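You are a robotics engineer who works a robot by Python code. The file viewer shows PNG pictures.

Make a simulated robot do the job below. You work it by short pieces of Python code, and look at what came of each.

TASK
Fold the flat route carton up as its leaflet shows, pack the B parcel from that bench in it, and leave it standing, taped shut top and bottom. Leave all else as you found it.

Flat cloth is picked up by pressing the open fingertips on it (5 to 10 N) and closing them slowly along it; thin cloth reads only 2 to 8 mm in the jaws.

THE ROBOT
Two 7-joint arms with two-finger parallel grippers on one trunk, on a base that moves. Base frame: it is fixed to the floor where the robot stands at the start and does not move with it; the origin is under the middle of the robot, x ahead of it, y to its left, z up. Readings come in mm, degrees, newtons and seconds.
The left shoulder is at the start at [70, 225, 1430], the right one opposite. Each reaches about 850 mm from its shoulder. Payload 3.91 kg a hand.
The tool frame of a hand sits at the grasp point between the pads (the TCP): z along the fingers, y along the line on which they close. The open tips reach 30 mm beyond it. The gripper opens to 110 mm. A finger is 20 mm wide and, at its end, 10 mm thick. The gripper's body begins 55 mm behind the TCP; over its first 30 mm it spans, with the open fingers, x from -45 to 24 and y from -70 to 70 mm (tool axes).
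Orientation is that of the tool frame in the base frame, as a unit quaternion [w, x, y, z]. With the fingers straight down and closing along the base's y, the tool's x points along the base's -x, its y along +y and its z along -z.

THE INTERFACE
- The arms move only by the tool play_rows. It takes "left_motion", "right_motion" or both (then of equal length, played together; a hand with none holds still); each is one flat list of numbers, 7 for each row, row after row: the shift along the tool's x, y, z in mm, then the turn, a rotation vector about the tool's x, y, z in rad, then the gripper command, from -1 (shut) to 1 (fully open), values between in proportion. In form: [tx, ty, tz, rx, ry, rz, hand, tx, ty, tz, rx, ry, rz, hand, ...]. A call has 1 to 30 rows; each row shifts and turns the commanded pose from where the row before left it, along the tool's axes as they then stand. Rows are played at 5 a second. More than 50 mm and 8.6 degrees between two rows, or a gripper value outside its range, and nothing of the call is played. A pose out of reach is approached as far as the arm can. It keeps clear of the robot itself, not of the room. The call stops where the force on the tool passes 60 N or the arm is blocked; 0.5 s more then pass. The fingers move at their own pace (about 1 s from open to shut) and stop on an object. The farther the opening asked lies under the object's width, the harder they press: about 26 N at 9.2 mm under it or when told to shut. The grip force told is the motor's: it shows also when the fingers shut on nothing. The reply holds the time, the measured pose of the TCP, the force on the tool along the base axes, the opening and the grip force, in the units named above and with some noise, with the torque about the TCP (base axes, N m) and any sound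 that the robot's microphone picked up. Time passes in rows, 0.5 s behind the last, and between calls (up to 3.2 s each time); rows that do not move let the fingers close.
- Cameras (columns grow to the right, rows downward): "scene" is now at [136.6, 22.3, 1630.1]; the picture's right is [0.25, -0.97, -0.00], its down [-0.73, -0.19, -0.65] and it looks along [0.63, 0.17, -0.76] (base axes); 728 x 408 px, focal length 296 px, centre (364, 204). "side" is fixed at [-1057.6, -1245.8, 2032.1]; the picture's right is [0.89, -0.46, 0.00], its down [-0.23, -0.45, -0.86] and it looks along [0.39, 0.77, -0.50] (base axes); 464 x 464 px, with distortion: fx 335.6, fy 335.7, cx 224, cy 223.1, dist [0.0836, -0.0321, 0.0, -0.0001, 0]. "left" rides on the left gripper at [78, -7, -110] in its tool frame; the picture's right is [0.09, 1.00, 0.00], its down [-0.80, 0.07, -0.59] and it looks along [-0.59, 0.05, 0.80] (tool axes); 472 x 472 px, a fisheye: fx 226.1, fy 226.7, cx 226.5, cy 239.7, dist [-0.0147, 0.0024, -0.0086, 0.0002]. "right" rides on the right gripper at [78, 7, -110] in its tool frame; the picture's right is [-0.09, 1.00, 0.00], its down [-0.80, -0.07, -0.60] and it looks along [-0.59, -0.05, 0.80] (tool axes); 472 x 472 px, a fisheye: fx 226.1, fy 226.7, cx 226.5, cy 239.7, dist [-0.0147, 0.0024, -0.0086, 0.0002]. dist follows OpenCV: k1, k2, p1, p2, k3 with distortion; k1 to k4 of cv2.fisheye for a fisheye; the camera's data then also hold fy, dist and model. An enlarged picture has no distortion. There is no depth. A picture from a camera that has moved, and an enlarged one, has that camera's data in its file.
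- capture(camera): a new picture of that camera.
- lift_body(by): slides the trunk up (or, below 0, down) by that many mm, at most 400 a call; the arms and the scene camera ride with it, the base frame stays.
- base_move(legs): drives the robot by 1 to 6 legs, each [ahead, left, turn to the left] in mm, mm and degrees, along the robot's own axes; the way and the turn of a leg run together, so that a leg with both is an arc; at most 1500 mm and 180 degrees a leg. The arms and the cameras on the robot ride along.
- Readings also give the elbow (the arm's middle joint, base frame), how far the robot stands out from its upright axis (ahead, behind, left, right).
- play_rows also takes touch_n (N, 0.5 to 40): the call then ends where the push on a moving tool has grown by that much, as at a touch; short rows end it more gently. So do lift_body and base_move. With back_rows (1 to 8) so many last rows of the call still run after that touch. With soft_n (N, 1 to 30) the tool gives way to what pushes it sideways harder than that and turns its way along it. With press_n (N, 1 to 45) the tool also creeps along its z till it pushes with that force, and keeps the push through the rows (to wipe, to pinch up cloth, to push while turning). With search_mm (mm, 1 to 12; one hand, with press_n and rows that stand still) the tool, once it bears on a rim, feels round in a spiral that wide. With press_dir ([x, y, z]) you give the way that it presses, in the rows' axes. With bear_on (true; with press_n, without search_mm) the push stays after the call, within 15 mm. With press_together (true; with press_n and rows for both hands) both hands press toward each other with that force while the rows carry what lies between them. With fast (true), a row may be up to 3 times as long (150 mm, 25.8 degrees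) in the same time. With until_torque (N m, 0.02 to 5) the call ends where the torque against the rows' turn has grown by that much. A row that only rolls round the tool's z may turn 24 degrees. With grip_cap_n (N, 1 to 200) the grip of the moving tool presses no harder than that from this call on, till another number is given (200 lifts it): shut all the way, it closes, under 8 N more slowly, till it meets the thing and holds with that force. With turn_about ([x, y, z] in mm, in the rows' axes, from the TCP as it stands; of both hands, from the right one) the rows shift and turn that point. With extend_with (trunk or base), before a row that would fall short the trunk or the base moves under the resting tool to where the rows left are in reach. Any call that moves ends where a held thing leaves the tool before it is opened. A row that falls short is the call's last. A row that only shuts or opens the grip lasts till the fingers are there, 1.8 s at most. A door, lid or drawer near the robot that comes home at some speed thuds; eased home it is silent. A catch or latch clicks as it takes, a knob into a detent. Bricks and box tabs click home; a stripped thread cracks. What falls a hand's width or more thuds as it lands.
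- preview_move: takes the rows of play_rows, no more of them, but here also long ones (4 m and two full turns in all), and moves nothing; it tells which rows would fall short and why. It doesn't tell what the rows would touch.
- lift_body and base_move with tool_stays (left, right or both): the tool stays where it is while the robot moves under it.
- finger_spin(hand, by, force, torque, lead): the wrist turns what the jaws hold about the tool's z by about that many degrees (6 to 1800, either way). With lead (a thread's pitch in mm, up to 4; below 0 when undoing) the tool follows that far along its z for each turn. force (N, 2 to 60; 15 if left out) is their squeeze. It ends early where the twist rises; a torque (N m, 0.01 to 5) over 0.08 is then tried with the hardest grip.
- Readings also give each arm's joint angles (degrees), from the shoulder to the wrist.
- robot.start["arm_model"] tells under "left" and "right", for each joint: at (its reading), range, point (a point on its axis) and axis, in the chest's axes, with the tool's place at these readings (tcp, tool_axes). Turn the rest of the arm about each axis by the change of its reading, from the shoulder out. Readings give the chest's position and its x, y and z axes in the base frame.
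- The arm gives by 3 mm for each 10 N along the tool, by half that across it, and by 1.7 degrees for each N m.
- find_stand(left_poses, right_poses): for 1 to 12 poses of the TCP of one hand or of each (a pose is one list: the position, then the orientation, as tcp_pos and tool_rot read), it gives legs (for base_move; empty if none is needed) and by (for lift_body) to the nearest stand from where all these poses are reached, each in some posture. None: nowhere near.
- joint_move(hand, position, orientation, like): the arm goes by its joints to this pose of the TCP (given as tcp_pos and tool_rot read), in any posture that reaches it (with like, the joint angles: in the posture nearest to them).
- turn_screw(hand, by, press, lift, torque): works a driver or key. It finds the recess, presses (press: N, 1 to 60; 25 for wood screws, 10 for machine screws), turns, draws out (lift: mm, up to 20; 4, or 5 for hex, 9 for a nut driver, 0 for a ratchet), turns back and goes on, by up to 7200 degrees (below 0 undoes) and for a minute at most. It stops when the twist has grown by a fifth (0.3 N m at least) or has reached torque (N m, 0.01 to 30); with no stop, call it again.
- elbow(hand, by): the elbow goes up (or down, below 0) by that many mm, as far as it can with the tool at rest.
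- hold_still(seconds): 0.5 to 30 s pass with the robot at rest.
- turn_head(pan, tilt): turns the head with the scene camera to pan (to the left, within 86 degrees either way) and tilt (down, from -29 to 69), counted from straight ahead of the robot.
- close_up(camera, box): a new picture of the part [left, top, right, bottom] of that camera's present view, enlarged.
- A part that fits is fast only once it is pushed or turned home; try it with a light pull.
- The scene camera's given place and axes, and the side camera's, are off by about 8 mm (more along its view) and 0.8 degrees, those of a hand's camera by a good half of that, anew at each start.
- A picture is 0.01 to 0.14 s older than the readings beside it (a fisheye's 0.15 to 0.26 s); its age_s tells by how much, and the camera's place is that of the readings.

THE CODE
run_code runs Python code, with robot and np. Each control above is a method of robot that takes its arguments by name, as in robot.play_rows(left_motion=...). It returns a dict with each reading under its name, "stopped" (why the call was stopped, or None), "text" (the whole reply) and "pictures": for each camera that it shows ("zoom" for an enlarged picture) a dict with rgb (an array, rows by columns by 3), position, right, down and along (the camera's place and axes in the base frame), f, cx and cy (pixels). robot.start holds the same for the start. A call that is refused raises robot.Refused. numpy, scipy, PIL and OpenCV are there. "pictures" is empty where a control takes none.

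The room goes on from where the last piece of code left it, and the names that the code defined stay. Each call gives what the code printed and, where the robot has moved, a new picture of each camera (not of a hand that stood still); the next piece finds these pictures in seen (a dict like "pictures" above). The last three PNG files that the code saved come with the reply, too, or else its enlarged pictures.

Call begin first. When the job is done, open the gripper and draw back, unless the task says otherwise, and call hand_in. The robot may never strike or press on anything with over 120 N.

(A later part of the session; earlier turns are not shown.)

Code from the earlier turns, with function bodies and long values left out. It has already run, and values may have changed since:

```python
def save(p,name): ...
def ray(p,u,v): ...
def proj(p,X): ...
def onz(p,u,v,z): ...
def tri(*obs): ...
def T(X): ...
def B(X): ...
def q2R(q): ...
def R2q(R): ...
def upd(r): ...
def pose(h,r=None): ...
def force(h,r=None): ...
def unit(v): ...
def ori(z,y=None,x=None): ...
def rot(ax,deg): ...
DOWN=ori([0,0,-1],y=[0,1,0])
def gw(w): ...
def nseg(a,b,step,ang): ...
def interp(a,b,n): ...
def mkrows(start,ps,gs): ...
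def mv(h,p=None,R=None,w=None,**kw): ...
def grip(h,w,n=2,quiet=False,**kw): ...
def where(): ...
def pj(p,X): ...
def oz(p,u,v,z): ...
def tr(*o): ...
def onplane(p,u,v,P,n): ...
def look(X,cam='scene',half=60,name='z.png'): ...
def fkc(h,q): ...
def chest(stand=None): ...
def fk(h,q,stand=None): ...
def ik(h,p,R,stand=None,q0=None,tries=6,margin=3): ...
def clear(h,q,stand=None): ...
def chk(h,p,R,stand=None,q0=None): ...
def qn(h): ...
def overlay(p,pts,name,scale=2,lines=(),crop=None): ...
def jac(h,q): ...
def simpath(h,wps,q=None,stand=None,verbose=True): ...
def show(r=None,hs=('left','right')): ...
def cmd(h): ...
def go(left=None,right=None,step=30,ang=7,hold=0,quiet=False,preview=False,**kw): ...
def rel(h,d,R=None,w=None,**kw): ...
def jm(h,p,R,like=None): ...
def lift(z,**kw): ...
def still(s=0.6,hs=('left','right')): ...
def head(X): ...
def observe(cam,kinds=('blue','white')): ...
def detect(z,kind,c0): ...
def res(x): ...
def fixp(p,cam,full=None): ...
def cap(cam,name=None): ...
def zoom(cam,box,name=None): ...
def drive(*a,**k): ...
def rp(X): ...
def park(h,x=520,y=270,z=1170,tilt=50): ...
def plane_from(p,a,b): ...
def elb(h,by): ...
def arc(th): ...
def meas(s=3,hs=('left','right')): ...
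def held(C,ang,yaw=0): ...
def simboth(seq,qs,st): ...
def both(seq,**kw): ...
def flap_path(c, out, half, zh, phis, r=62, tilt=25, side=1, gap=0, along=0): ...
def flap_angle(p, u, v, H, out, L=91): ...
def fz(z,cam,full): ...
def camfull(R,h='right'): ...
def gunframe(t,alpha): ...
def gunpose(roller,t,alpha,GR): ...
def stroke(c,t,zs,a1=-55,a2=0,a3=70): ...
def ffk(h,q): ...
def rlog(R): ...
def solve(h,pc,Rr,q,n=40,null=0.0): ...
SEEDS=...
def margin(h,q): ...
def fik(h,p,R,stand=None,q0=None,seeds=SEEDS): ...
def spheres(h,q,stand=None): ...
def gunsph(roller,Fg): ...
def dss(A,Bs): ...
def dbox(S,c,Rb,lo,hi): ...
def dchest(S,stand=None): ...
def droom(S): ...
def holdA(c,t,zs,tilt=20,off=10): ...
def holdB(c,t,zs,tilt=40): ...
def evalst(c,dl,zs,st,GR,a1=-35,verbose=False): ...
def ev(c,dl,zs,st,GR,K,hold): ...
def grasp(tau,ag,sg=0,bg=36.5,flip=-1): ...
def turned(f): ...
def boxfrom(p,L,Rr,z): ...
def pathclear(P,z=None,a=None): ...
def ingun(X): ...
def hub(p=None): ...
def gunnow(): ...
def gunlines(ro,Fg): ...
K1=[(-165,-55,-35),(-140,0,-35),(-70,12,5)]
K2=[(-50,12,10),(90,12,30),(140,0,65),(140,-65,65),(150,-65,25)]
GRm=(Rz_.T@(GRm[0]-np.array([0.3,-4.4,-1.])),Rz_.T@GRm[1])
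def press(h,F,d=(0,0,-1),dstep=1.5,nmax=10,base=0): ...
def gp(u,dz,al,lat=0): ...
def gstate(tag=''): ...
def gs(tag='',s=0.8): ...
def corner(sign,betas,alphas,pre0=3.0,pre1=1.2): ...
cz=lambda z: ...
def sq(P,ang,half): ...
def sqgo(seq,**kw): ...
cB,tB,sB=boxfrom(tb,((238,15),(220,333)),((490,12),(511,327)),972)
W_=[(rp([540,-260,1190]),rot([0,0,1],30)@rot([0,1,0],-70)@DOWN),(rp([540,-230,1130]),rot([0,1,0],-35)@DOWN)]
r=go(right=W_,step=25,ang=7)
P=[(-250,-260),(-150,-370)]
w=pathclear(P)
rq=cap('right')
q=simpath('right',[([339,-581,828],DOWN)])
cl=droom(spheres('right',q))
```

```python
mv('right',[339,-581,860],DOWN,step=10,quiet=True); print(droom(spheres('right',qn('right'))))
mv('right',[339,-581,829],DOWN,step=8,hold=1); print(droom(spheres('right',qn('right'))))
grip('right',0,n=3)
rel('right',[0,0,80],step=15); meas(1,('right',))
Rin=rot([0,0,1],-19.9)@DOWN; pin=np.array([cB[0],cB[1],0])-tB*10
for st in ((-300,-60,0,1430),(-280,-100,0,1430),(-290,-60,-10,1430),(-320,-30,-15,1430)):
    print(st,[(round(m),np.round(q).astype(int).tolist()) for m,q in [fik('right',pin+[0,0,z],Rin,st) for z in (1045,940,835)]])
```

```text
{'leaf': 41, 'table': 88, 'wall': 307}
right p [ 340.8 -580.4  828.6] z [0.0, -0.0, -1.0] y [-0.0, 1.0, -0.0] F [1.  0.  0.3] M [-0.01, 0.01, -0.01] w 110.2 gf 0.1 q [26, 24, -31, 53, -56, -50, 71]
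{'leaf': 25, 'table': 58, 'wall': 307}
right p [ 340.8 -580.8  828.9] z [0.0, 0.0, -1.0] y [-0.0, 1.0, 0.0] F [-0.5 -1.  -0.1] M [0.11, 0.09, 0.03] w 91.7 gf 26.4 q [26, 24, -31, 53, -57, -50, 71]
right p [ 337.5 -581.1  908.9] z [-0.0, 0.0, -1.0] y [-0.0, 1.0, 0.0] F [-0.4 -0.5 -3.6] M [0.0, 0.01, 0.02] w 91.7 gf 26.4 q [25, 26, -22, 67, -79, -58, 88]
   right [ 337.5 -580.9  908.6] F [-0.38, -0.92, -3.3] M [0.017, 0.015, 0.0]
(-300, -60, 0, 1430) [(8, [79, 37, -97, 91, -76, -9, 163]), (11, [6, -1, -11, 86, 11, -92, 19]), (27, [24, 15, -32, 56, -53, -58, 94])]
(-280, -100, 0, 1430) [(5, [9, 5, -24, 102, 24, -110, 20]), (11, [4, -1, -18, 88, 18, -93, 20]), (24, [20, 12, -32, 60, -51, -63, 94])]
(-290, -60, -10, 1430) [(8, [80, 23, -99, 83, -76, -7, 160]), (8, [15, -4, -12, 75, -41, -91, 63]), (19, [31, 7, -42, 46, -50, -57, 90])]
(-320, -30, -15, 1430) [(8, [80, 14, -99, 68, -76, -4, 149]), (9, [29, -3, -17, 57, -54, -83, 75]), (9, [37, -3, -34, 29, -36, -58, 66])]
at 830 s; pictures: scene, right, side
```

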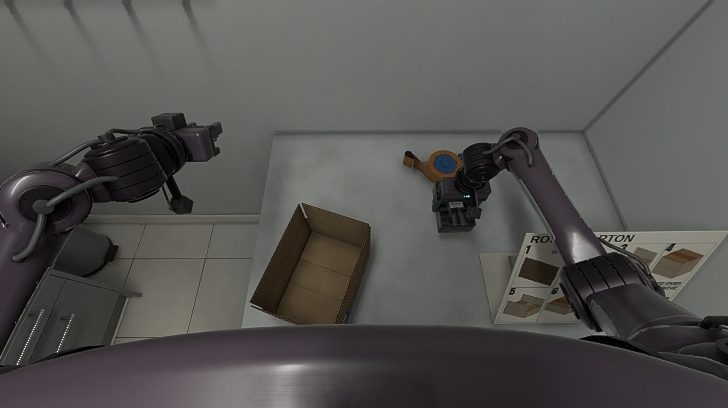

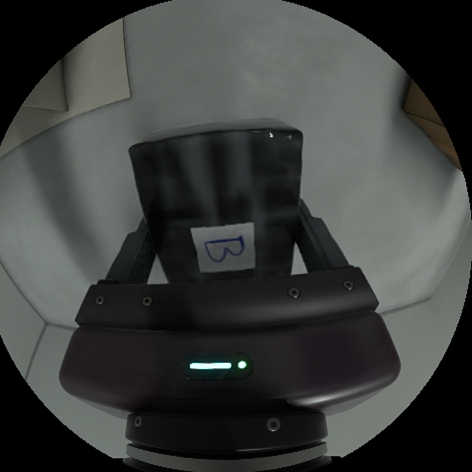

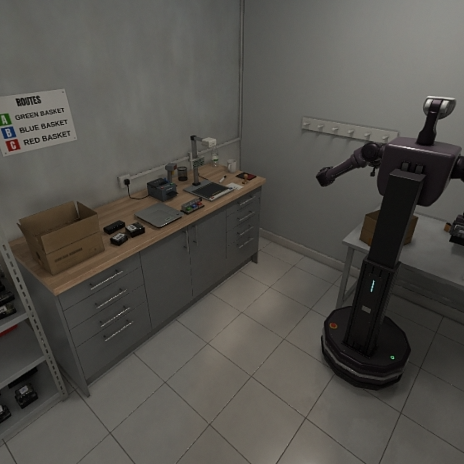

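```python
Rtl=rot([0,0,1],-10)@rot([0,1,0],-22)@DOWN
simpath('right',[([360,-540,1075],Rtl)])
r=mv('right',[360,-540,1075],Rtl,step=20)
P=[(-270,-220),(-295,-60)]; w=pathclear(P); print(w)
if not r['bad']:
    for x in P: drive(*x)
    lift(1440); head(cz(880))
    W_=[(pin+[0,0,1060],rot([0,0,1],-19.9)@rot([0,1,0],-15)@DOWN),(pin+[0,0,1032],Rin),(pin+[0,0,850],Rin)]
    simpath('right',W_); go(right=W_,preview=True,step=20); show(hs=('right',))
```

```text
sim right err 0.0 q [45, 45, -50, 102, -84, -46, 138] elb [  82.7 -747.2 1277.9] {'leaf': 63, 'table': 99, 'wall': 292} lim [89, 49, 97, 42, 0, 55, 34]
right p [ 358.9 -541.5 1076.6] z [0.37, -0.06, -0.93] y [0.17, 0.98, 0.0] F [ 0.1 -0.4 -3.4] M [0.03, 0.06, 0.0] w 91.7 gf 26.0 q [45, 46, -51, 104, -84, -46, 140]
{'lleaf': 578, 'ltable': 391, 'lwall': 347, 'rleaf': 137, 'rtable': 301, 'rwall': 319, 'leg': 320}
at (array([-267. , -226.1]), 0.10000000000000142, 1426.1) None
at (array([-299.7,  -59.2]), 0.0, 1425.8) None
at (array([-299.7,  -59.3]), 0.0, 1438.5) None
sim right err 0.2 q [51, 24, -87, 56, -57, -21, 135] elb [ -14.4 -387.8 1260.6] {'leaf': 327, 'table': 20, 'wall': 450} lim [107, 47, 60, 40, 0, 72, 6]
every row is in reach
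right p [ 210.2 -276.  1090.5] z [0.37, -0.06, -0.93] y [0.17, 0.98, 0.01] F [-0.8  0.1 -2.8] M [0.01, 0.03, -0.01] w 91.7 gf 26.7 q [45, 46, -51, 104, -85, -46, 140]
at 839 s; pictures: scene, right, left, side
```

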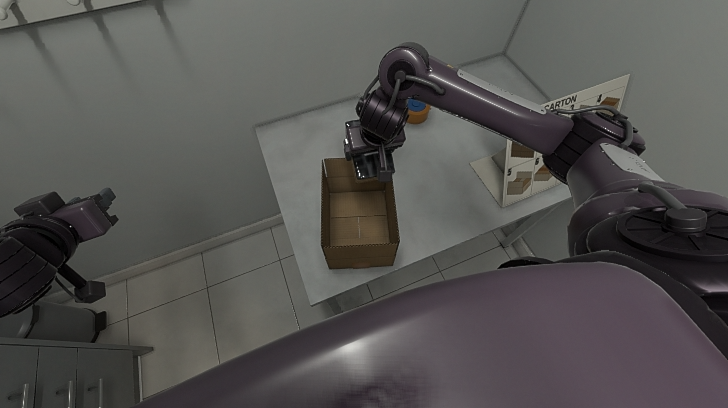

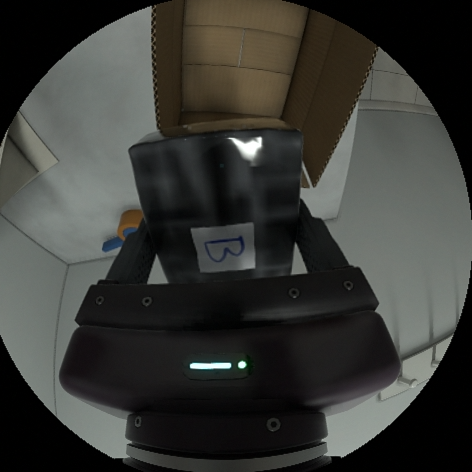

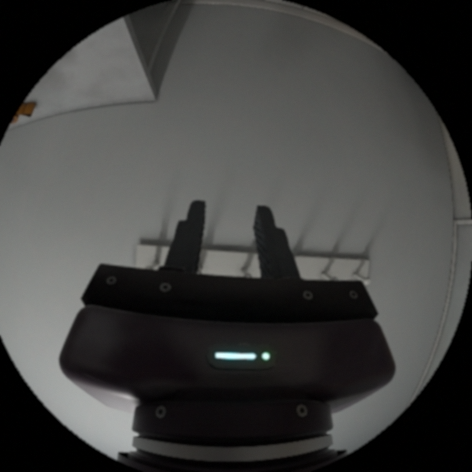

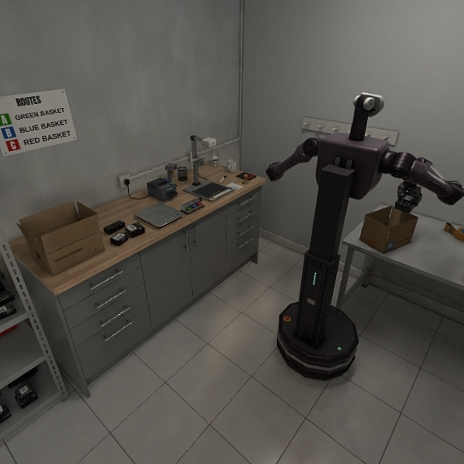

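```python
r=go(right=W_[:2],step=15,ang=4,hold=1)
if not r['bad']:
    r=mv('right',pin+[0,0,900],Rin,step=10,hold=1)
tb=look(cz(900),half=100,name='a.png')
```

```text
right p [ 174.8 -225.8 1032.2] z [0.0, 0.0, -1.0] y [0.34, 0.94, 0.0] F [-0.3 -0.5 -4.1] M [0.0, 0.0, 0.03] w 91.7 gf 26.1 q [67, 38, -84, 90, -81, -18, 159]
right p [ 174.6 -226.   899.5] z [0.0, 0.0, -1.0] y [0.34, 0.94, 0.0] F [-0.   0.2 -2.8] M [-0.01, -0.01, -0.03] w 91.7 gf 25.8 q [58, 31, -93, 71, -62, -20, 146]
at 845 s; pictures: scene, right, side, a.png
```

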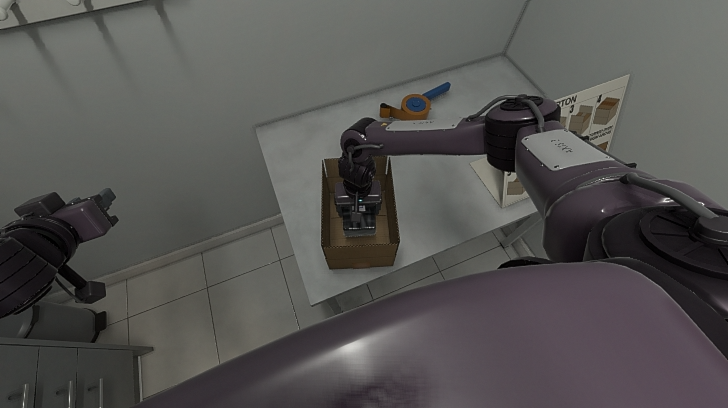

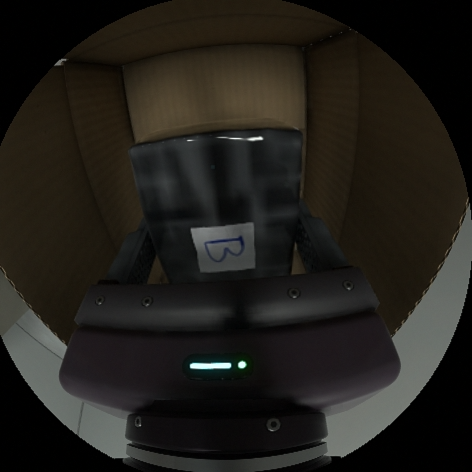

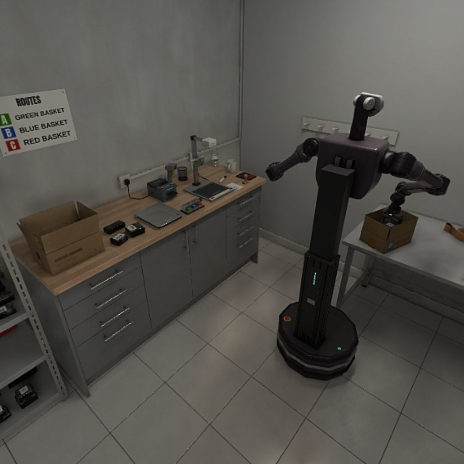

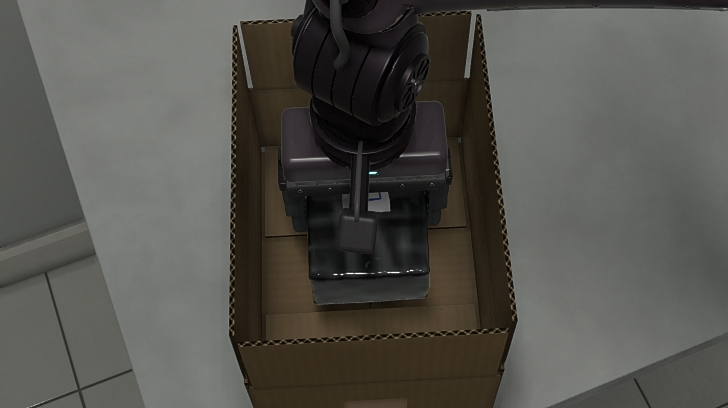

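```python
mv('right',pin+[0,0,845],Rin,step=8,quiet=True)
for z in (840,838,836.5,835,833.5,832):
    mv('right',pin+[0,0,z],Rin,step=2,quiet=True); upd(robot.hold_still(seconds=0.6)); print(z,force('right'))
    if force('right')[2]>-0.8: break
grip('right',106,n=2)
r=go(right=[(pin+[0,0,1020],Rin)],step=15)
if not r['bad']: mv('right',pin+[20,-140,1060],rot([0,0,1],-10)@rot([0,1,0],-20)@DOWN,step=20)
tb=look(cz(900),half=100,name='a.png')
```

```text
840 [ 0.1 -0.5 -3.7]
838 [ 0.4 -0.7 -3.8]
836.5 [ 0.1 -1.2 -1.8]
835 [ 0.8 -0.8  2. ]
right p [ 176.1 -224.5  837. ] z [0.0, 0.0, -1.0] y [0.34, 0.94, 0.0] F [-0.4 -0.2 -0.2] M [0.01, -0.03, 0.01] w 105.9 gf 0.1 q [52, 24, -94, 57, -54, -18, 138]
right p [ 174.1 -224.5 1019.4] z [0.0, 0.0, -1.0] y [0.34, 0.94, 0.0] F [0.5 0.3 0.8] M [0.01, 0.05, 0.02] w 105.9 gf 0.0 q [68, 38, -88, 89, -77, -17, 159]
right p [ 195.1 -364.9 1058.6] z [0.34, -0.05, -0.94] y [0.17, 0.99, 0.01] F [-0.1  0.3  0.3] M [-0.02, -0.01, 0.03] w 105.9 gf 0.0 q [69, 66, -89, 106, -59, -27, 133]
at 858 s; pictures: scene, right, side, a.png
```

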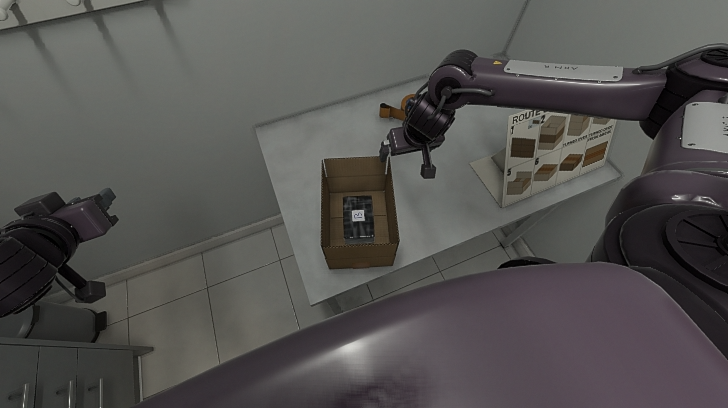

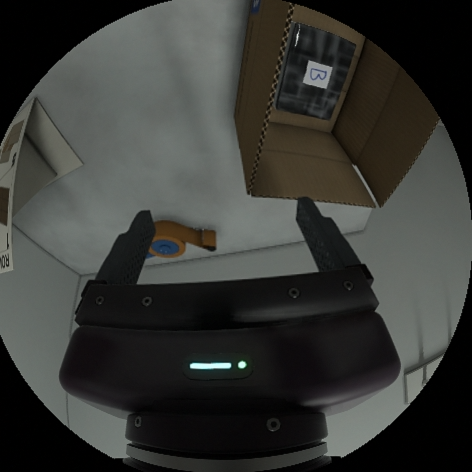

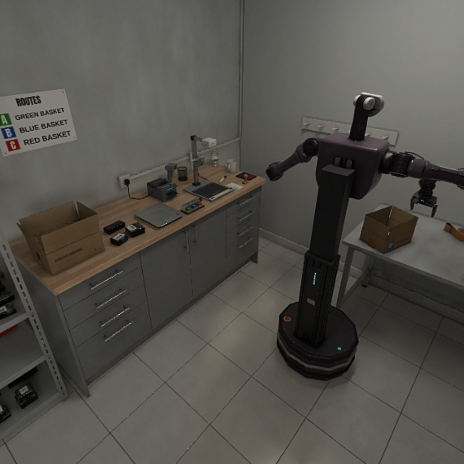

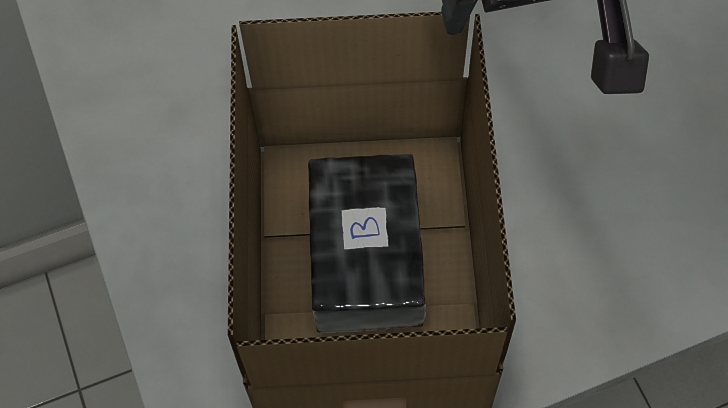

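```python
cB,tB,sB=boxfrom(tb,((234,27),(232,335)),((477,16),(512,318)),972)
print('creases',[onplane(tb,u,v,cB-tB*125.5,tB) for u,v in((252,87),(465,80))],[onplane(tb,u,v,cB+tB*128.5,tB) for u,v in((250,386),(498,374))])
ph=[0]+list(range(0,111,10))+[115]; gp_=[20]+[0]*13
Rs=[]
for tl in (20,):
  PL=flap_path(cB,tB,127,877.5,ph,gap=gp_,tilt=25); PR=flap_path(cB,-tB,127,877.5,ph,gap=gp_,tilt=tl)
  for hd in (0,20,35):
    for x,y in ((-200,-330),(-200,-450),(-260,-400),(-150,-450),(-150,-540),(-260,-300)):
      for tz in (1360,1430):
        st=(x,y,hd,tz); sc=[]; qs=[]; Ss=[]
        for h,PP in (('left',PL),('right',PR)):
            q=None
            for k in (0,7,13):
                m,q=fik(h,*PP[k],st,q0=q,seeds=SEEDS[:2]); S=spheres(h,q,st); d=droom(S); sc.append(min(m*2,d['leaf']/2,d['wall']/2,dchest(S[5:],st)/2))
            qs.append(np.round(q).astype(int).tolist()); Ss.append(S)
        Rs.append((round(min(sc)),st,qs,int(dss(*Ss))))
for r in sorted(Rs,key=lambda r:-r[0])[:5]: print(r)
```

```text
c [ 164.3 -223.   972. ] t ang 160.04782815921095 len 242.76113570612378 241.32631584073414 width 181.80476467025204 180.04592421524075 shear 0.6007386828118985
creases [array([ 312., -184.,  884.]), array([ 252.1, -348.9,  879.4])] [array([ 73.5, -96.6, 887. ]), array([  13.3, -262.2,  883.2])]
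(33, (-200, -450, 35, 1430), [[15, 33, -57, 94, -35, -40, 40], [59, 17, -94, 51, -62, 6, -4]], 136)
(33, (-260, -400, 35, 1430), [[25, 22, -66, 84, -34, -42, 46], [61, 21, -97, 45, -63, 12, -12]], 136)
(33, (-150, -540, 35, 1360), [[27, 55, -63, 108, -43, -27, 57], [69, 7, -100, 53, -64, 10, 12]], 136)
(30, (-200, -450, 35, 1360), [[29, 40, -67, 106, -45, -40, 63], [69, 24, -100, 68, -63, 9, 8]], 136)
(30, (-260, -400, 35, 1360), [[35, 26, -70, 95, -47, -44, 66], [70, 30, -101, 63, -64, 14, -1]], 136)
at 858 s; pictures: none, as the robot has not moved
```

```python
import inspect
print(where()); still()
cap('scene','a.png'); cap('side','b.png'); cap('right','c.png')
print(cB,tB,sB,ph,gp_)
for P in (PL,PR): print(P[0][0],P[1][0],P[-1][0])
print(K1,K2,GRm)
```

```text
(array([-299.7,  -59.3]), 0.0, 1439.5)
left p [ 200.6  225.1 1209.5] z [0.82, 0.0, -0.57] y [-0.0, 1.0, -0.0] F [-0.3  0.7 -0.2] M [0.02, 0.05, -0.01] w 35.5 gf 0.1 q [-12, 48, 9, 133, -43, -51, 79]
right p [ 195.2 -364.8 1058.5] z [0.34, -0.05, -0.94] y [0.17, 0.99, 0.0] F [ 0.5 -0.7  0.2] M [-0.0, -0.01, -0.04] w 105.9 gf 0.0 q [69, 66, -89, 106, -59, -27, 133]
[ 164.3 -223.   972. ] [-0.9  0.3  0. ] [ 0.3  0.9 -0. ] [0, 0, 10, 20, 30, 40, 50, 60, 70, 80, 90, 100, 110, 115] [20, 0, 0, 0, 0, 0, 0, 0, 0, 0, 0, 0, 0, 0]
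[   5.1 -165.2  966.7] [  23.9 -172.   966.7] [  89.2 -195.7  886.1]
[ 321.5 -280.   967.7] [ 302.7 -273.2  967.7] [ 237.4 -249.5  886.6]
[(-165, -55, -35), (-140, 0, -35), (-70, 12, 5)] [(-50, 12, 10), (90, 12, 30), (140, 0, 65), (140, -65, 65), (150, -65, 25)] (array([186.8,  39.3,  -3.7]), array([[-0.9,  0. ,  0.4],
       [-0. , -1. ,  0. ],
       [ 0.4,  0. ,  0.9]]))
at 859 s; pictures: scene, side, a.png, b.png, c.png
```

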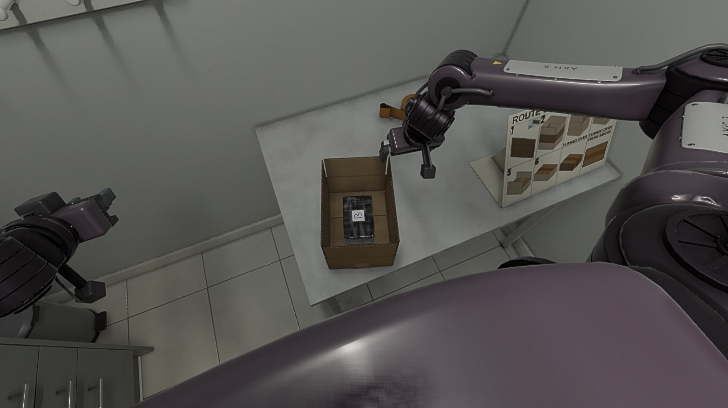

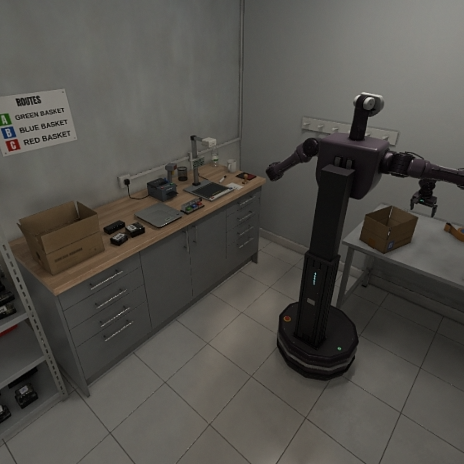

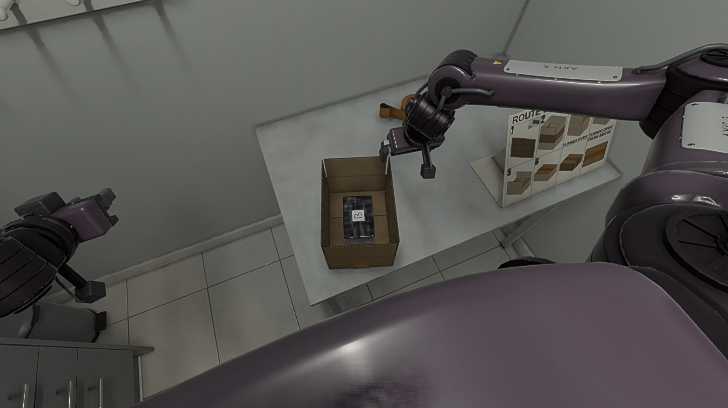

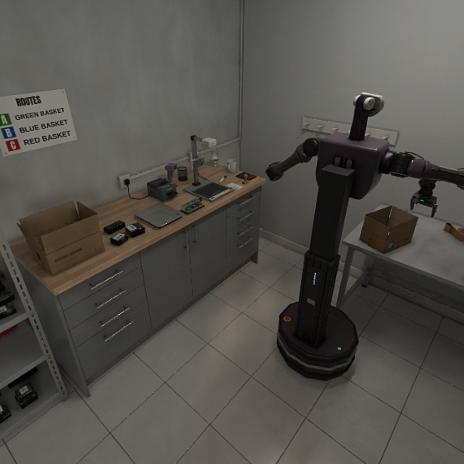

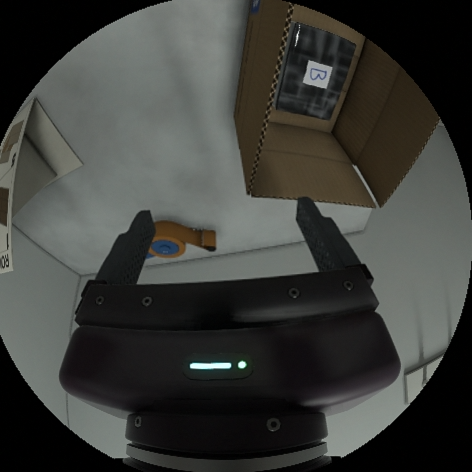

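```python
rel('right',[0,0,130],w=0)
grip('left',0)
print(pathclear([(-260,-400)]))
for a in (0,10,20,35):
    st=(-260,-400,a,1438); print(a,[droom(spheres(h,qn(h),st)) for h in ('left','right')])
for st in [(-260,-400,35,1430),(-200,-450,35,1430),(-230,-420,35,1430)]:
    print(st)
    for h,P in (('left',PL),('right',PR)):
        m,q=fik(h,P[-1][0],P[-1][1],st); ms=[]
        for p_,R_ in P[::-1]+[(P[0][0]+[0,0,60],P[0][1]),(P[0][0]+[0,0,130],P[0][1])]:
            m,q=fik(h,p_,R_,st,q0=q); ms.append(int(m))
        print(h,ms,np.round(q).astype(int),droom(spheres(h,q,st)),int(dchest(spheres(h,q,st)[5:],st)))
```

```text
right p [ 194.1 -364.7 1189.8] z [0.34, -0.06, -0.94] y [0.17, 0.99, -0.0] F [0.3 0.1 0.9] M [0.01, 0.02, -0.03] w 0.2 gf 17.6 q [85, 68, -83, 114, -80, -18, 143]
left p [ 200.4  225.4 1209.8] z [0.82, 0.0, -0.57] y [-0.0, 1.0, 0.0] F [ 0.5  0.7 -0.5] M [0.03, -0.0, 0.02] w 0.2 gf 18.0 q [-12, 48, 9, 133, -43, -51, 79]
{'lleaf': 503, 'ltable': 407, 'lwall': 459, 'rleaf': 148, 'rtable': 414, 'rwall': 174, 'leg': 341}
0 [{'leaf': 502, 'table': 404, 'wall': 459}, {'leaf': 146, 'table': 411, 'wall': 174}]
10 [{'leaf': 572, 'table': 404, 'wall': 515}, {'leaf': 162, 'table': 411, 'wall': 216}]
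20 [{'leaf': 639, 'table': 405, 'wall': 584}, {'leaf': 212, 'table': 411, 'wall': 271}]
35 [{'leaf': 732, 'table': 427, 'wall': 700}, {'leaf': 294, 'table': 411, 'wall': 347}]
(-260, -400, 35, 1430)
left [34, 33, 33, 34, 35, 35, 37, 37, 36, 35, 35, 35, 35, 32, 23, 15] [ 69  45 -90 129 -62 -31 107] {'leaf': 493, 'table': 319, 'wall': 667} 80
right [21, 21, 20, 20, 20, 20, 19, 19, 19, 18, 18, 17, 17, 16, 15, 13] [  94   34 -116   64  -71   33   -4] {'leaf': 338, 'table': 321, 'wall': 234} 260
(-200, -450, 35, 1430)
left [46, 46, 46, 45, 43, 42, 40, 37, 35, 32, 30, 28, 27, 25, 16, 7] [ 54  64 -77 137 -60 -28  93] {'leaf': 493, 'table': 319, 'wall': 667} 63
right [21, 21, 21, 21, 21, 21, 20, 20, 20, 20, 19, 19, 19, 18, 17, 15] [  93   32 -112   74  -68   28    9] {'leaf': 338, 'table': 321, 'wall': 234} 237
(-230, -420, 35, 1430)
left [39, 39, 39, 40, 40, 41, 40, 38, 37, 36, 34, 32, 30, 28, 19, 10] [ 64  54 -86 133 -62 -30 102] {'leaf': 493, 'table': 319, 'wall': 667} 67
right [21, 21, 21, 21, 21, 20, 20, 20, 19, 19, 19, 18, 18, 17, 16, 14] [  94   34 -114   70  -70   30    3] {'leaf': 338, 'table': 321, 'wall': 234} 249
at 861 s; pictures: scene, right, left, side
```

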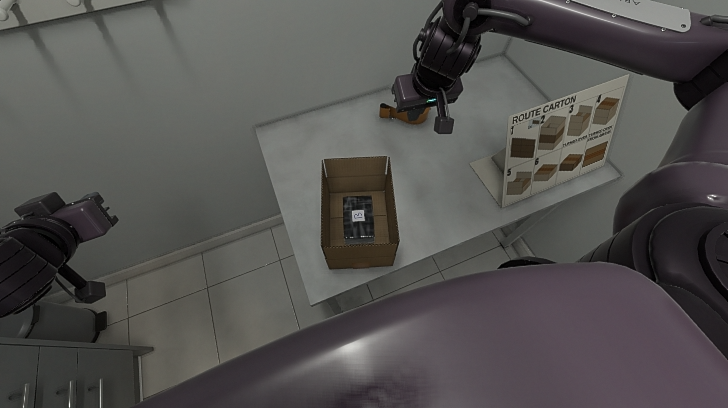

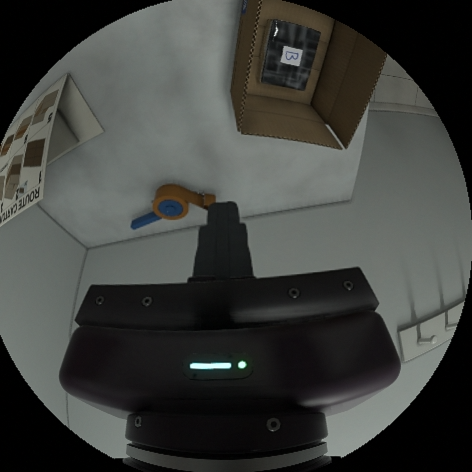

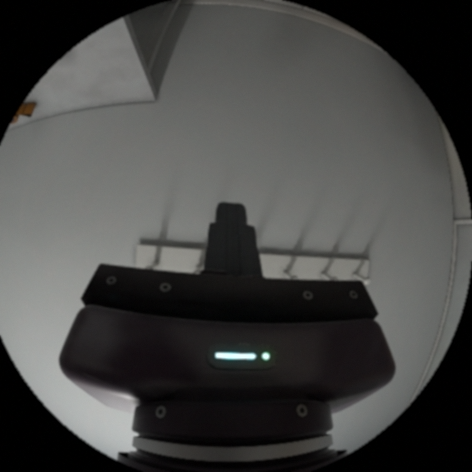

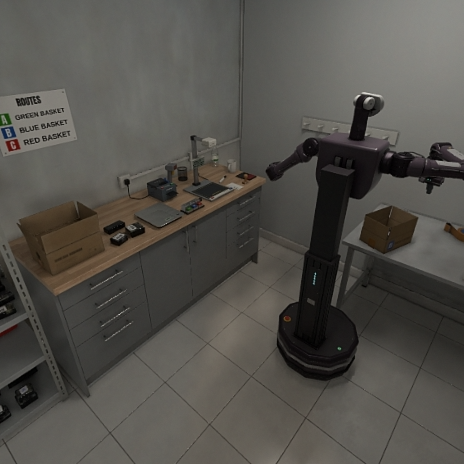

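```python
drive(-300,-250); drive(-255,-402,35)
lift(1540)
st=(-255,-402,35,1540)
pre={}
for h,P in (('left',PL),('right',PR)):
    p_=P[0][0]+[0,0,150]
    m,q=fik(h,P[-1][0]+[0,0,110],P[-1][1],st)
    m,q=fik(h,p_,P[0][1],st,q0=q); print(h,m,np.round(q)); pre[h]=(p_,P[0][1],q)
jm('right',*pre['right'])
jm('left',*pre['left'])
head(np.array([cB[0],cB[1],880]))
```

```text
at (array([-297.1, -251. ]), 0.20000000000000284, 1440.1) None
at (array([-253.5, -393.4]), 35.1, 1440.2) None
at (array([-253.4, -393.5]), 35.0, 1444.5) None
left 25.8565784318658 [ 32.  44. -68. 118. -54. -43.  76.]
right 15.768988442703431 [  80.   29. -110.   53.  -68.   27.  -10.]
right p [ 321.6 -280.6 1117. ] z [-0.32, 0.11, -0.94] y [-0.34, -0.94, -0.0] F [0.8 0.2 0.5] M [-0.0, -0.01, 0.0] w 0.2 gf 17.2 q [96, 38, -117, 71, -70, 32, -1]
left p [   4.8 -164.7 1115.9] z [0.4, -0.15, -0.91] y [0.34, 0.94, -0.0] F [-0.  -0.1 -0.1] M [-0.04, 0.01, 0.01] w 0.2 gf 17.6 q [57, 44, -77, 131, -71, -34, 107]
at 876 s; pictures: scene, right, left, side
```

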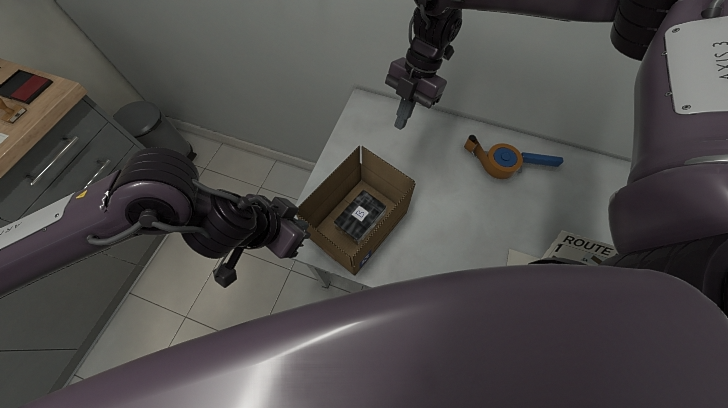

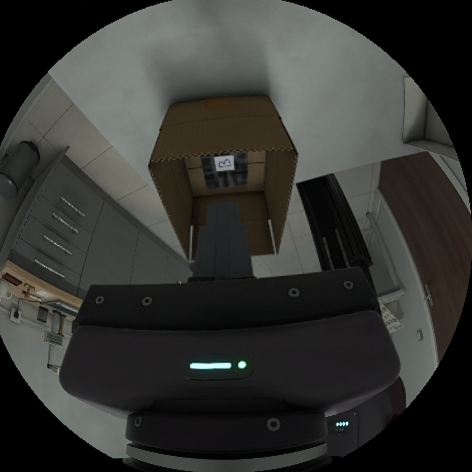

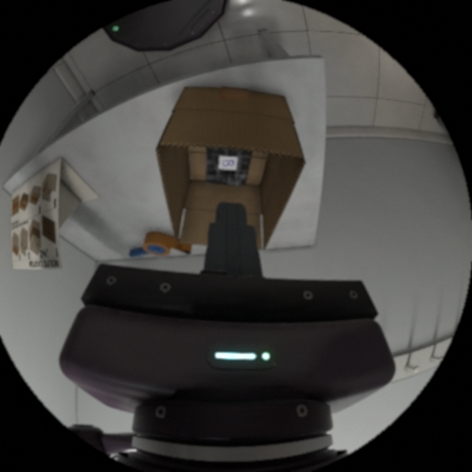

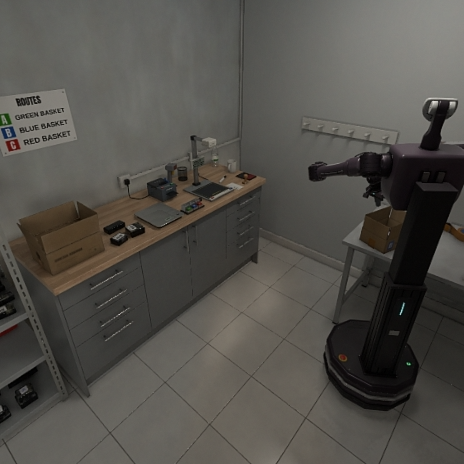

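```python
pr=cap('right'); pl=cap('left')
for p_,pts in ((pr,[(150,164),(297,151)]),(pl,[(158,147),(305,158)])):
    X=[oz(p_,u,v,970) for u,v in pts]
    for x in X: print(x,'u %.1f lat %.1f'%((x-cB)@tB,(x-cB)@sB))
zr=zoom('right',[130,80,320,270],'a.png'); zl=zoom('left',[140,80,330,270],'b.png')
```

```text
[ 314.3 -181.4  970. ] u -126.8 lat 90.3
[ 252.5 -350.4  970. ] u -126.4 lat -89.6
[  17.6 -265.9  970. ] u 123.3 lat -90.4
[ 74.8 -95.7 970. ] u 127.6 lat 89.1
at 876 s; pictures: a.png, b.png
```

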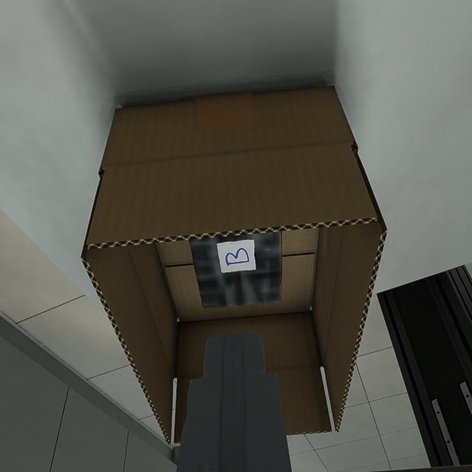

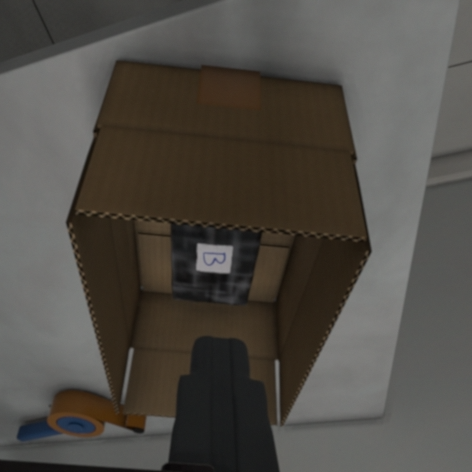

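```python
r=go(left=[PL[0]],right=[PR[0]],step=20,hold=2)
if not r['bad']:
    r=go(left=PL[1:5],right=PR[1:5],step=8,hold=3)
if not r['bad']:
    r=go(left=PL[5:8],right=PR[5:8],step=8,hold=3)
```

```text
left p [   4.1 -165.7  967.5] z [0.39, -0.14, -0.91] y [0.33, 0.94, 0.0] F [ 0.6 -0.8  0.2] M [0.0, -0.02, 0.01] w 0.2 gf 18.4 q [43, 44, -89, 113, -36, -41, 73]
right p [ 321.9 -279.7  967.9] z [-0.32, 0.12, -0.94] y [-0.35, -0.94, 0.0] F [ 0.9 -0.5  0. ] M [0.02, 0.0, -0.07] w 0.2 gf 17.7 q [78, 28, -119, 51, -57, 32, -5]
left p [  56.2 -183.9  961.5] z [0.4, -0.14, -0.91] y [0.34, 0.94, 0.0] F [-4.3  0.3  0.8] M [-0.01, 0.05, -0.03] w 0.2 gf 17.4 q [44, 34, -87, 103, -40, -40, 74]
right p [ 271.6 -263.   964.7] z [-0.31, 0.12, -0.94] y [-0.35, -0.94, 0.0] F [ 3.6 -1.5 -0.8] M [-0.03, -0.08, 0.04] w 0.2 gf 17.8 q [78, 30, -117, 64, -54, 24, 4]
left p [  81.1 -192.7  939.3] z [0.4, -0.14, -0.91] y [0.34, 0.94, 0.0] F [-2.6  1.3  1.2] M [0.04, 0.01, -0.02] w 0.2 gf 16.9 q [44, 28, -89, 95, -37, -38, 72]
right p [ 245.6 -252.7  940.8] z [-0.32, 0.11, -0.94] y [-0.35, -0.94, 0.0] F [ 2.9 -1.7  1.4] M [-0.02, -0.03, 0.02] w 0.2 gf 17.6 q [75, 29, -116, 65, -52, 21, 6]
at 884 s; pictures: scene, right, left, side
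```

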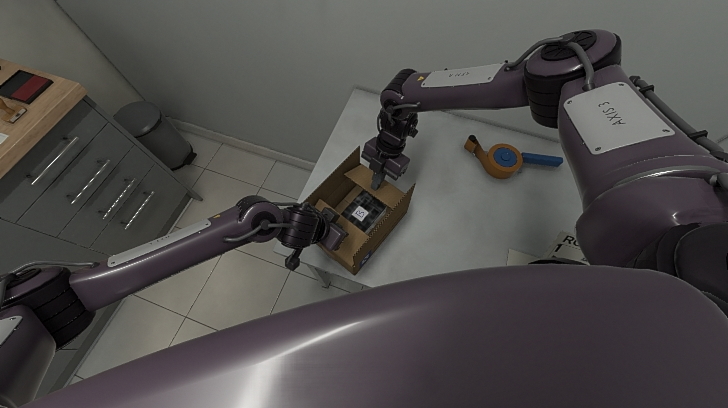

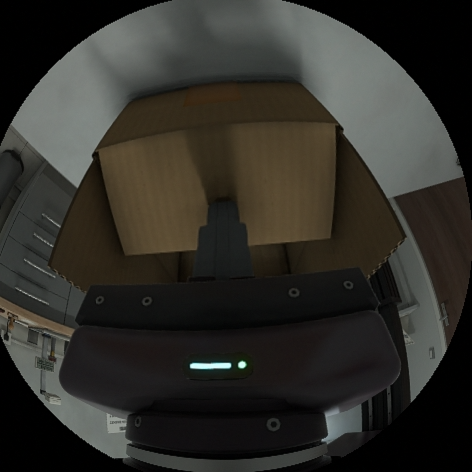

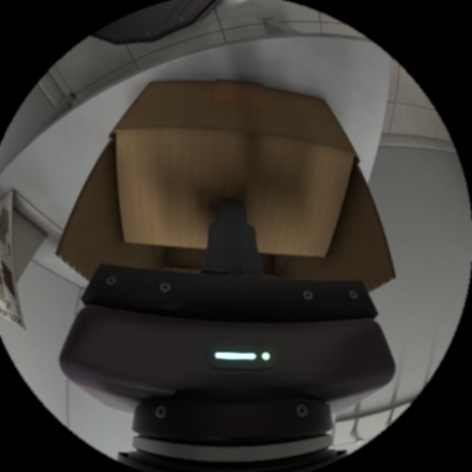

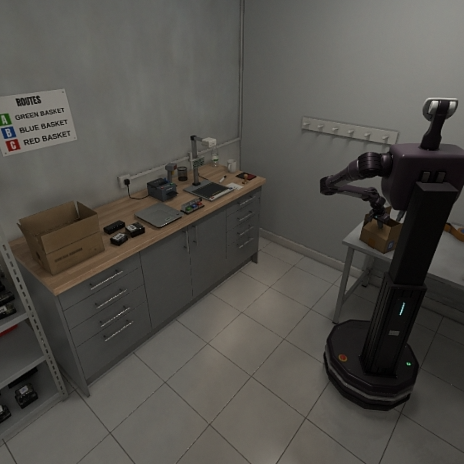

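```python
r=go(left=PL[8:11],right=PR[8:11],step=8,hold=3)
for i in (11,12,13):
    if r['bad']: break
    print(ph[i]); r=go(left=[PL[i]],right=[PR[i]],step=5,hold=3)
    if max(np.linalg.norm(force('left')),np.linalg.norm(force('right')))>7: break
```

```text
left p [  91.5 -196.1  912.8] z [0.4, -0.14, -0.91] y [0.34, 0.94, 0.0] F [-1.4  1.   4.1] M [0.02, -0.01, -0.02] w 0.2 gf 17.4 q [43, 25, -90, 89, -33, -36, 69]
right p [ 235.  -249.2  913.1] z [-0.32, 0.12, -0.94] y [-0.34, -0.94, 0.0] F [ 2.2 -1.3  4.1] M [-0.05, -0.05, 0.01] w 0.2 gf 18.1 q [71, 26, -116, 61, -50, 20, 5]
100
left p [  91.8 -196.4  903.4] z [0.4, -0.14, -0.91] y [0.34, 0.94, 0.0] F [-2.4  0.2  3.3] M [0.01, 0.04, 0.0] w 0.2 gf 18.3 q [42, 24, -91, 87, -31, -36, 68]
right p [ 234.3 -248.6  901.8] z [-0.32, 0.12, -0.94] y [-0.34, -0.94, 0.0] F [ 1.5 -0.4  3.5] M [0.01, -0.01, -0.01] w 0.2 gf 17.5 q [70, 24, -117, 58, -49, 21, 4]
110
left p [  90.9 -195.9  894.1] z [0.4, -0.14, -0.9] y [0.34, 0.94, 0.0] F [-0.8 -0.3  3.9] M [0.02, -0.03, -0.01] w 0.2 gf 17.6 q [42, 24, -91, 85, -29, -35, 66]
right p [ 235.3 -248.8  893.9] z [-0.32, 0.12, -0.94] y [-0.34, -0.94, 0.0] F [ 1.2 -0.6  5.7] M [-0.02, -0.02, -0.02] w 0.2 gf 17.6 q [68, 23, -117, 56, -48, 22, 4]
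115
left p [  91.5 -196.6  890.9] z [0.41, -0.14, -0.9] y [0.34, 0.94, 0.0] F [ 2.1 -0.9  6.4] M [-0.07, -0.11, -0.03] w 0.2 gf 17.9 q [42, 24, -92, 85, -28, -34, 66]
right p [ 236.7 -248.4  889.8] z [-0.32, 0.12, -0.94] y [-0.35, -0.94, -0.0] F [ 1.1 -1.3  9.6] M [-0.03, -0.05, -0.03] w 0.2 gf 17.1 q [68, 23, -117, 54, -48, 22, 3]
at 889 s; pictures: scene, right, left, side
```

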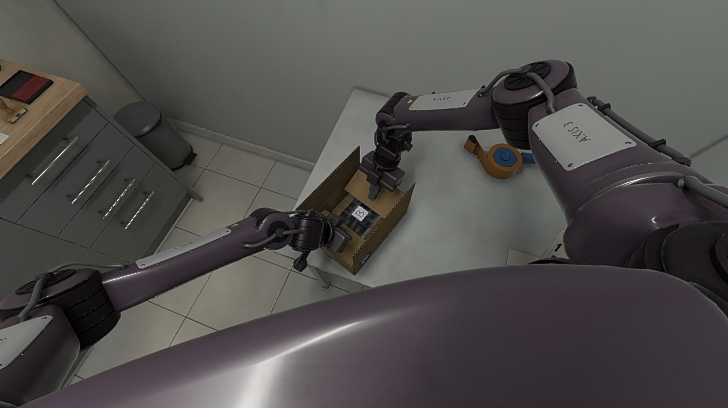

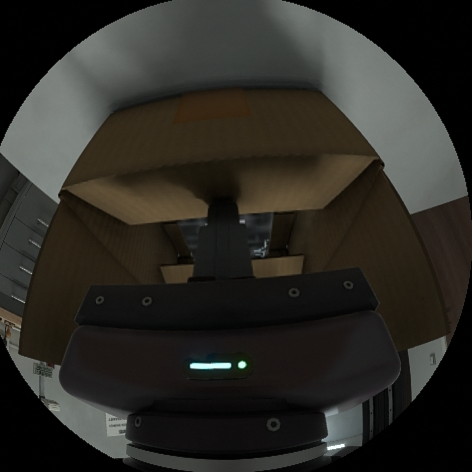

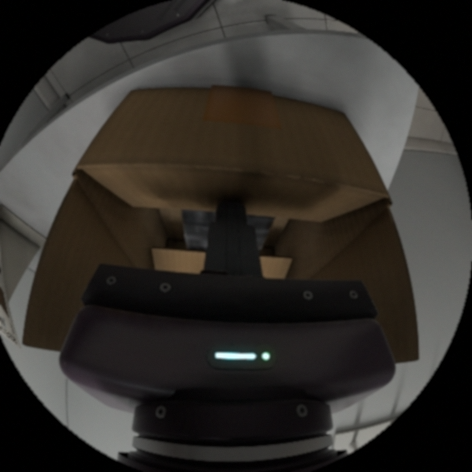

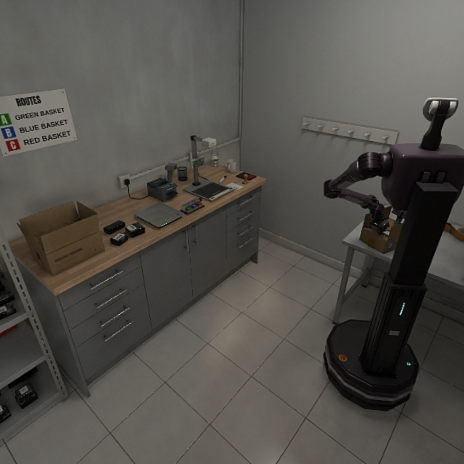

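```python
r=go(left=PL[12:6:-1],right=PR[12:6:-1],step=8,hold=1)
r=go(left=[(PL[7][0]+[0,0,60],None),(PL[0][0]+[0,0,130],None)],right=[(PR[7][0]+[0,0,60],None),(PR[0][0]+[0,0,130],None)],step=25,hold=2)
zr=zoom('right',[130,80,320,270],'a.png'); zl=zoom('left',[140,80,330,270],'b.png'); zs=look(np.array([cB[0],cB[1],880]),'scene',90,'c.png')
```

```text
left p [  82.3 -193.   937.8] z [0.4, -0.14, -0.91] y [0.34, 0.94, 0.0] F [1.2 0.1 0.2] M [0.02, 0.01, 0.03] w 0.2 gf 18.2 q [44, 28, -88, 95, -36, -38, 72]
right p [ 242.7 -250.8  940.5] z [-0.32, 0.12, -0.94] y [-0.35, -0.94, 0.0] F [ 0.6 -0.2  0.3] M [-0.03, 0.05, 0.02] w 0.2 gf 17.5 q [74, 29, -115, 65, -53, 20, 5]
left p [   5.4 -165.3 1096.2] z [0.4, -0.14, -0.91] y [0.34, 0.94, 0.0] F [-0.5 -0.3  0.1] M [0.02, 0.02, 0.03] w 0.2 gf 17.8 q [51, 44, -74, 129, -69, -38, 102]
right p [ 321.2 -278.5 1098.6] z [-0.32, 0.12, -0.94] y [-0.35, -0.94, 0.0] F [ 1.1 -0.2  0. ] M [-0.02, -0.02, 0.0] w 0.2 gf 17.3 q [93, 37, -115, 69, -69, 30, -2]
at 894 s; pictures: scene, right, left, side, a.png, b.png, c.png
```

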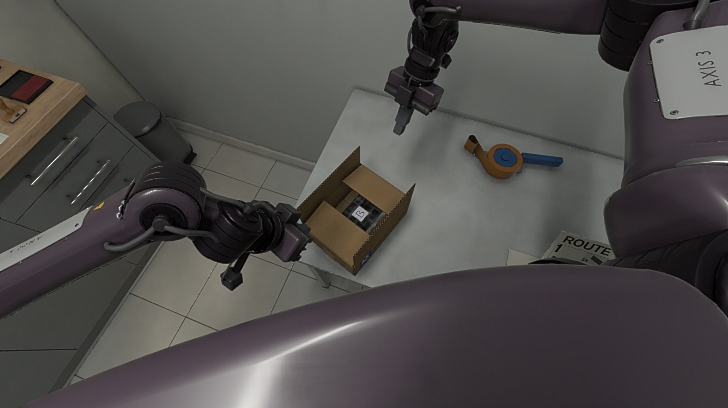

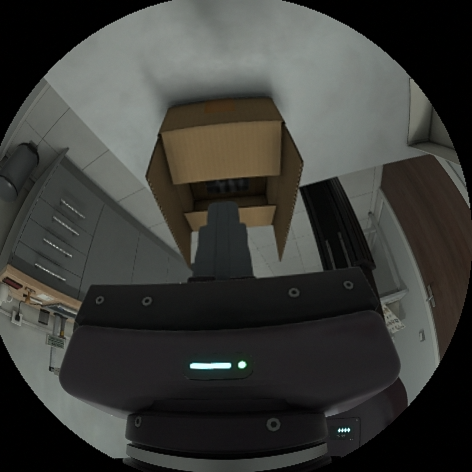

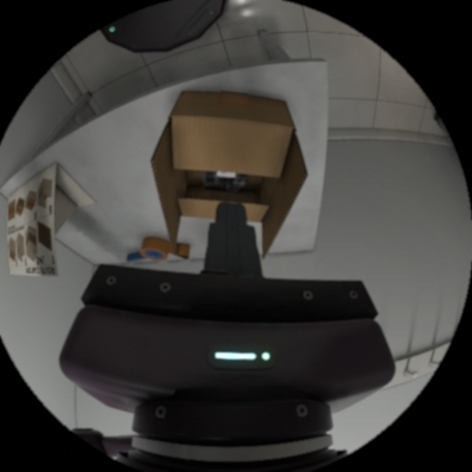

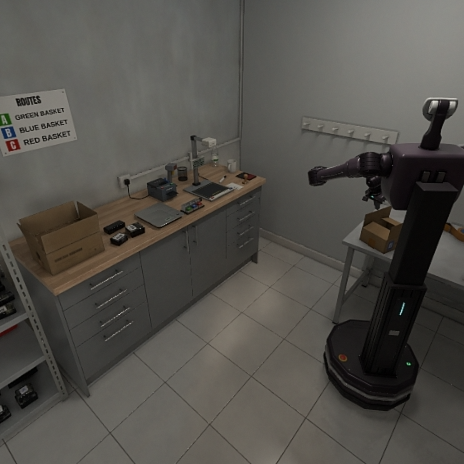

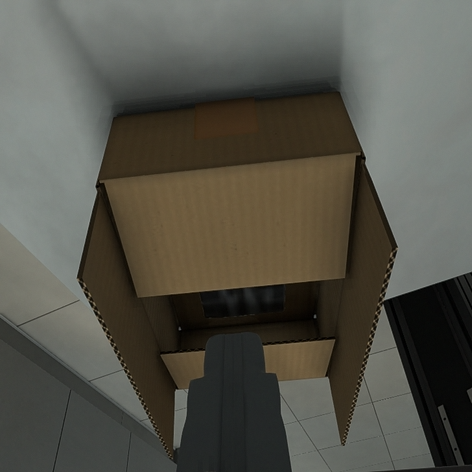

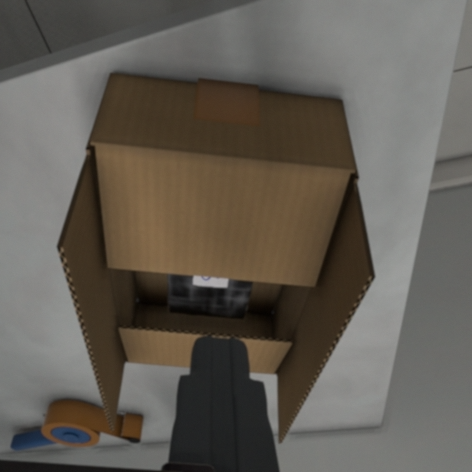

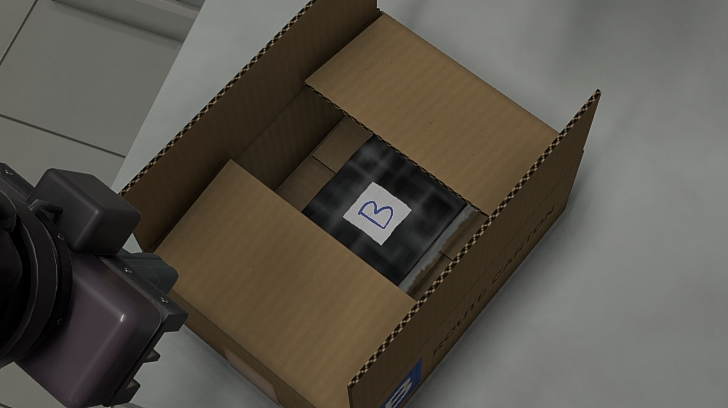

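```python
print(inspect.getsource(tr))
def rep(X,tag=''): X=np.array(X[0] if isinstance(X,tuple) else X); print(tag,X,'u %.1f lat %.1f z %.1f'%((X-cB)@tB,(X-cB)@sB,X[2]))
rep(tr((zr,138,297),(zs,305,82)),'far flap left tip')
rep(tr((zl,106,268),(zs,415,302)),'near flap right tip')
rep(tr((zl,316,286),(zs,232,158)),'near flap left tip')
rep(tr((zl,293,342),(zs,305,82)),'far flap left tip')
rep(tr((zl,118,327),(zr,345,277)),'far flap right tip')
rep(tr((zl,316,286),(zr,160,353)),'near flap left tip')
rep(tr((zl,106,268),(zr,335,339)),'near flap right tip')
```

```text
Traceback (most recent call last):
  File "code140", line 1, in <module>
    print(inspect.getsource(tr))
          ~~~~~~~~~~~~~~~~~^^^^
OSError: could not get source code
at 894 s; pictures: none, as the robot has not moved
```

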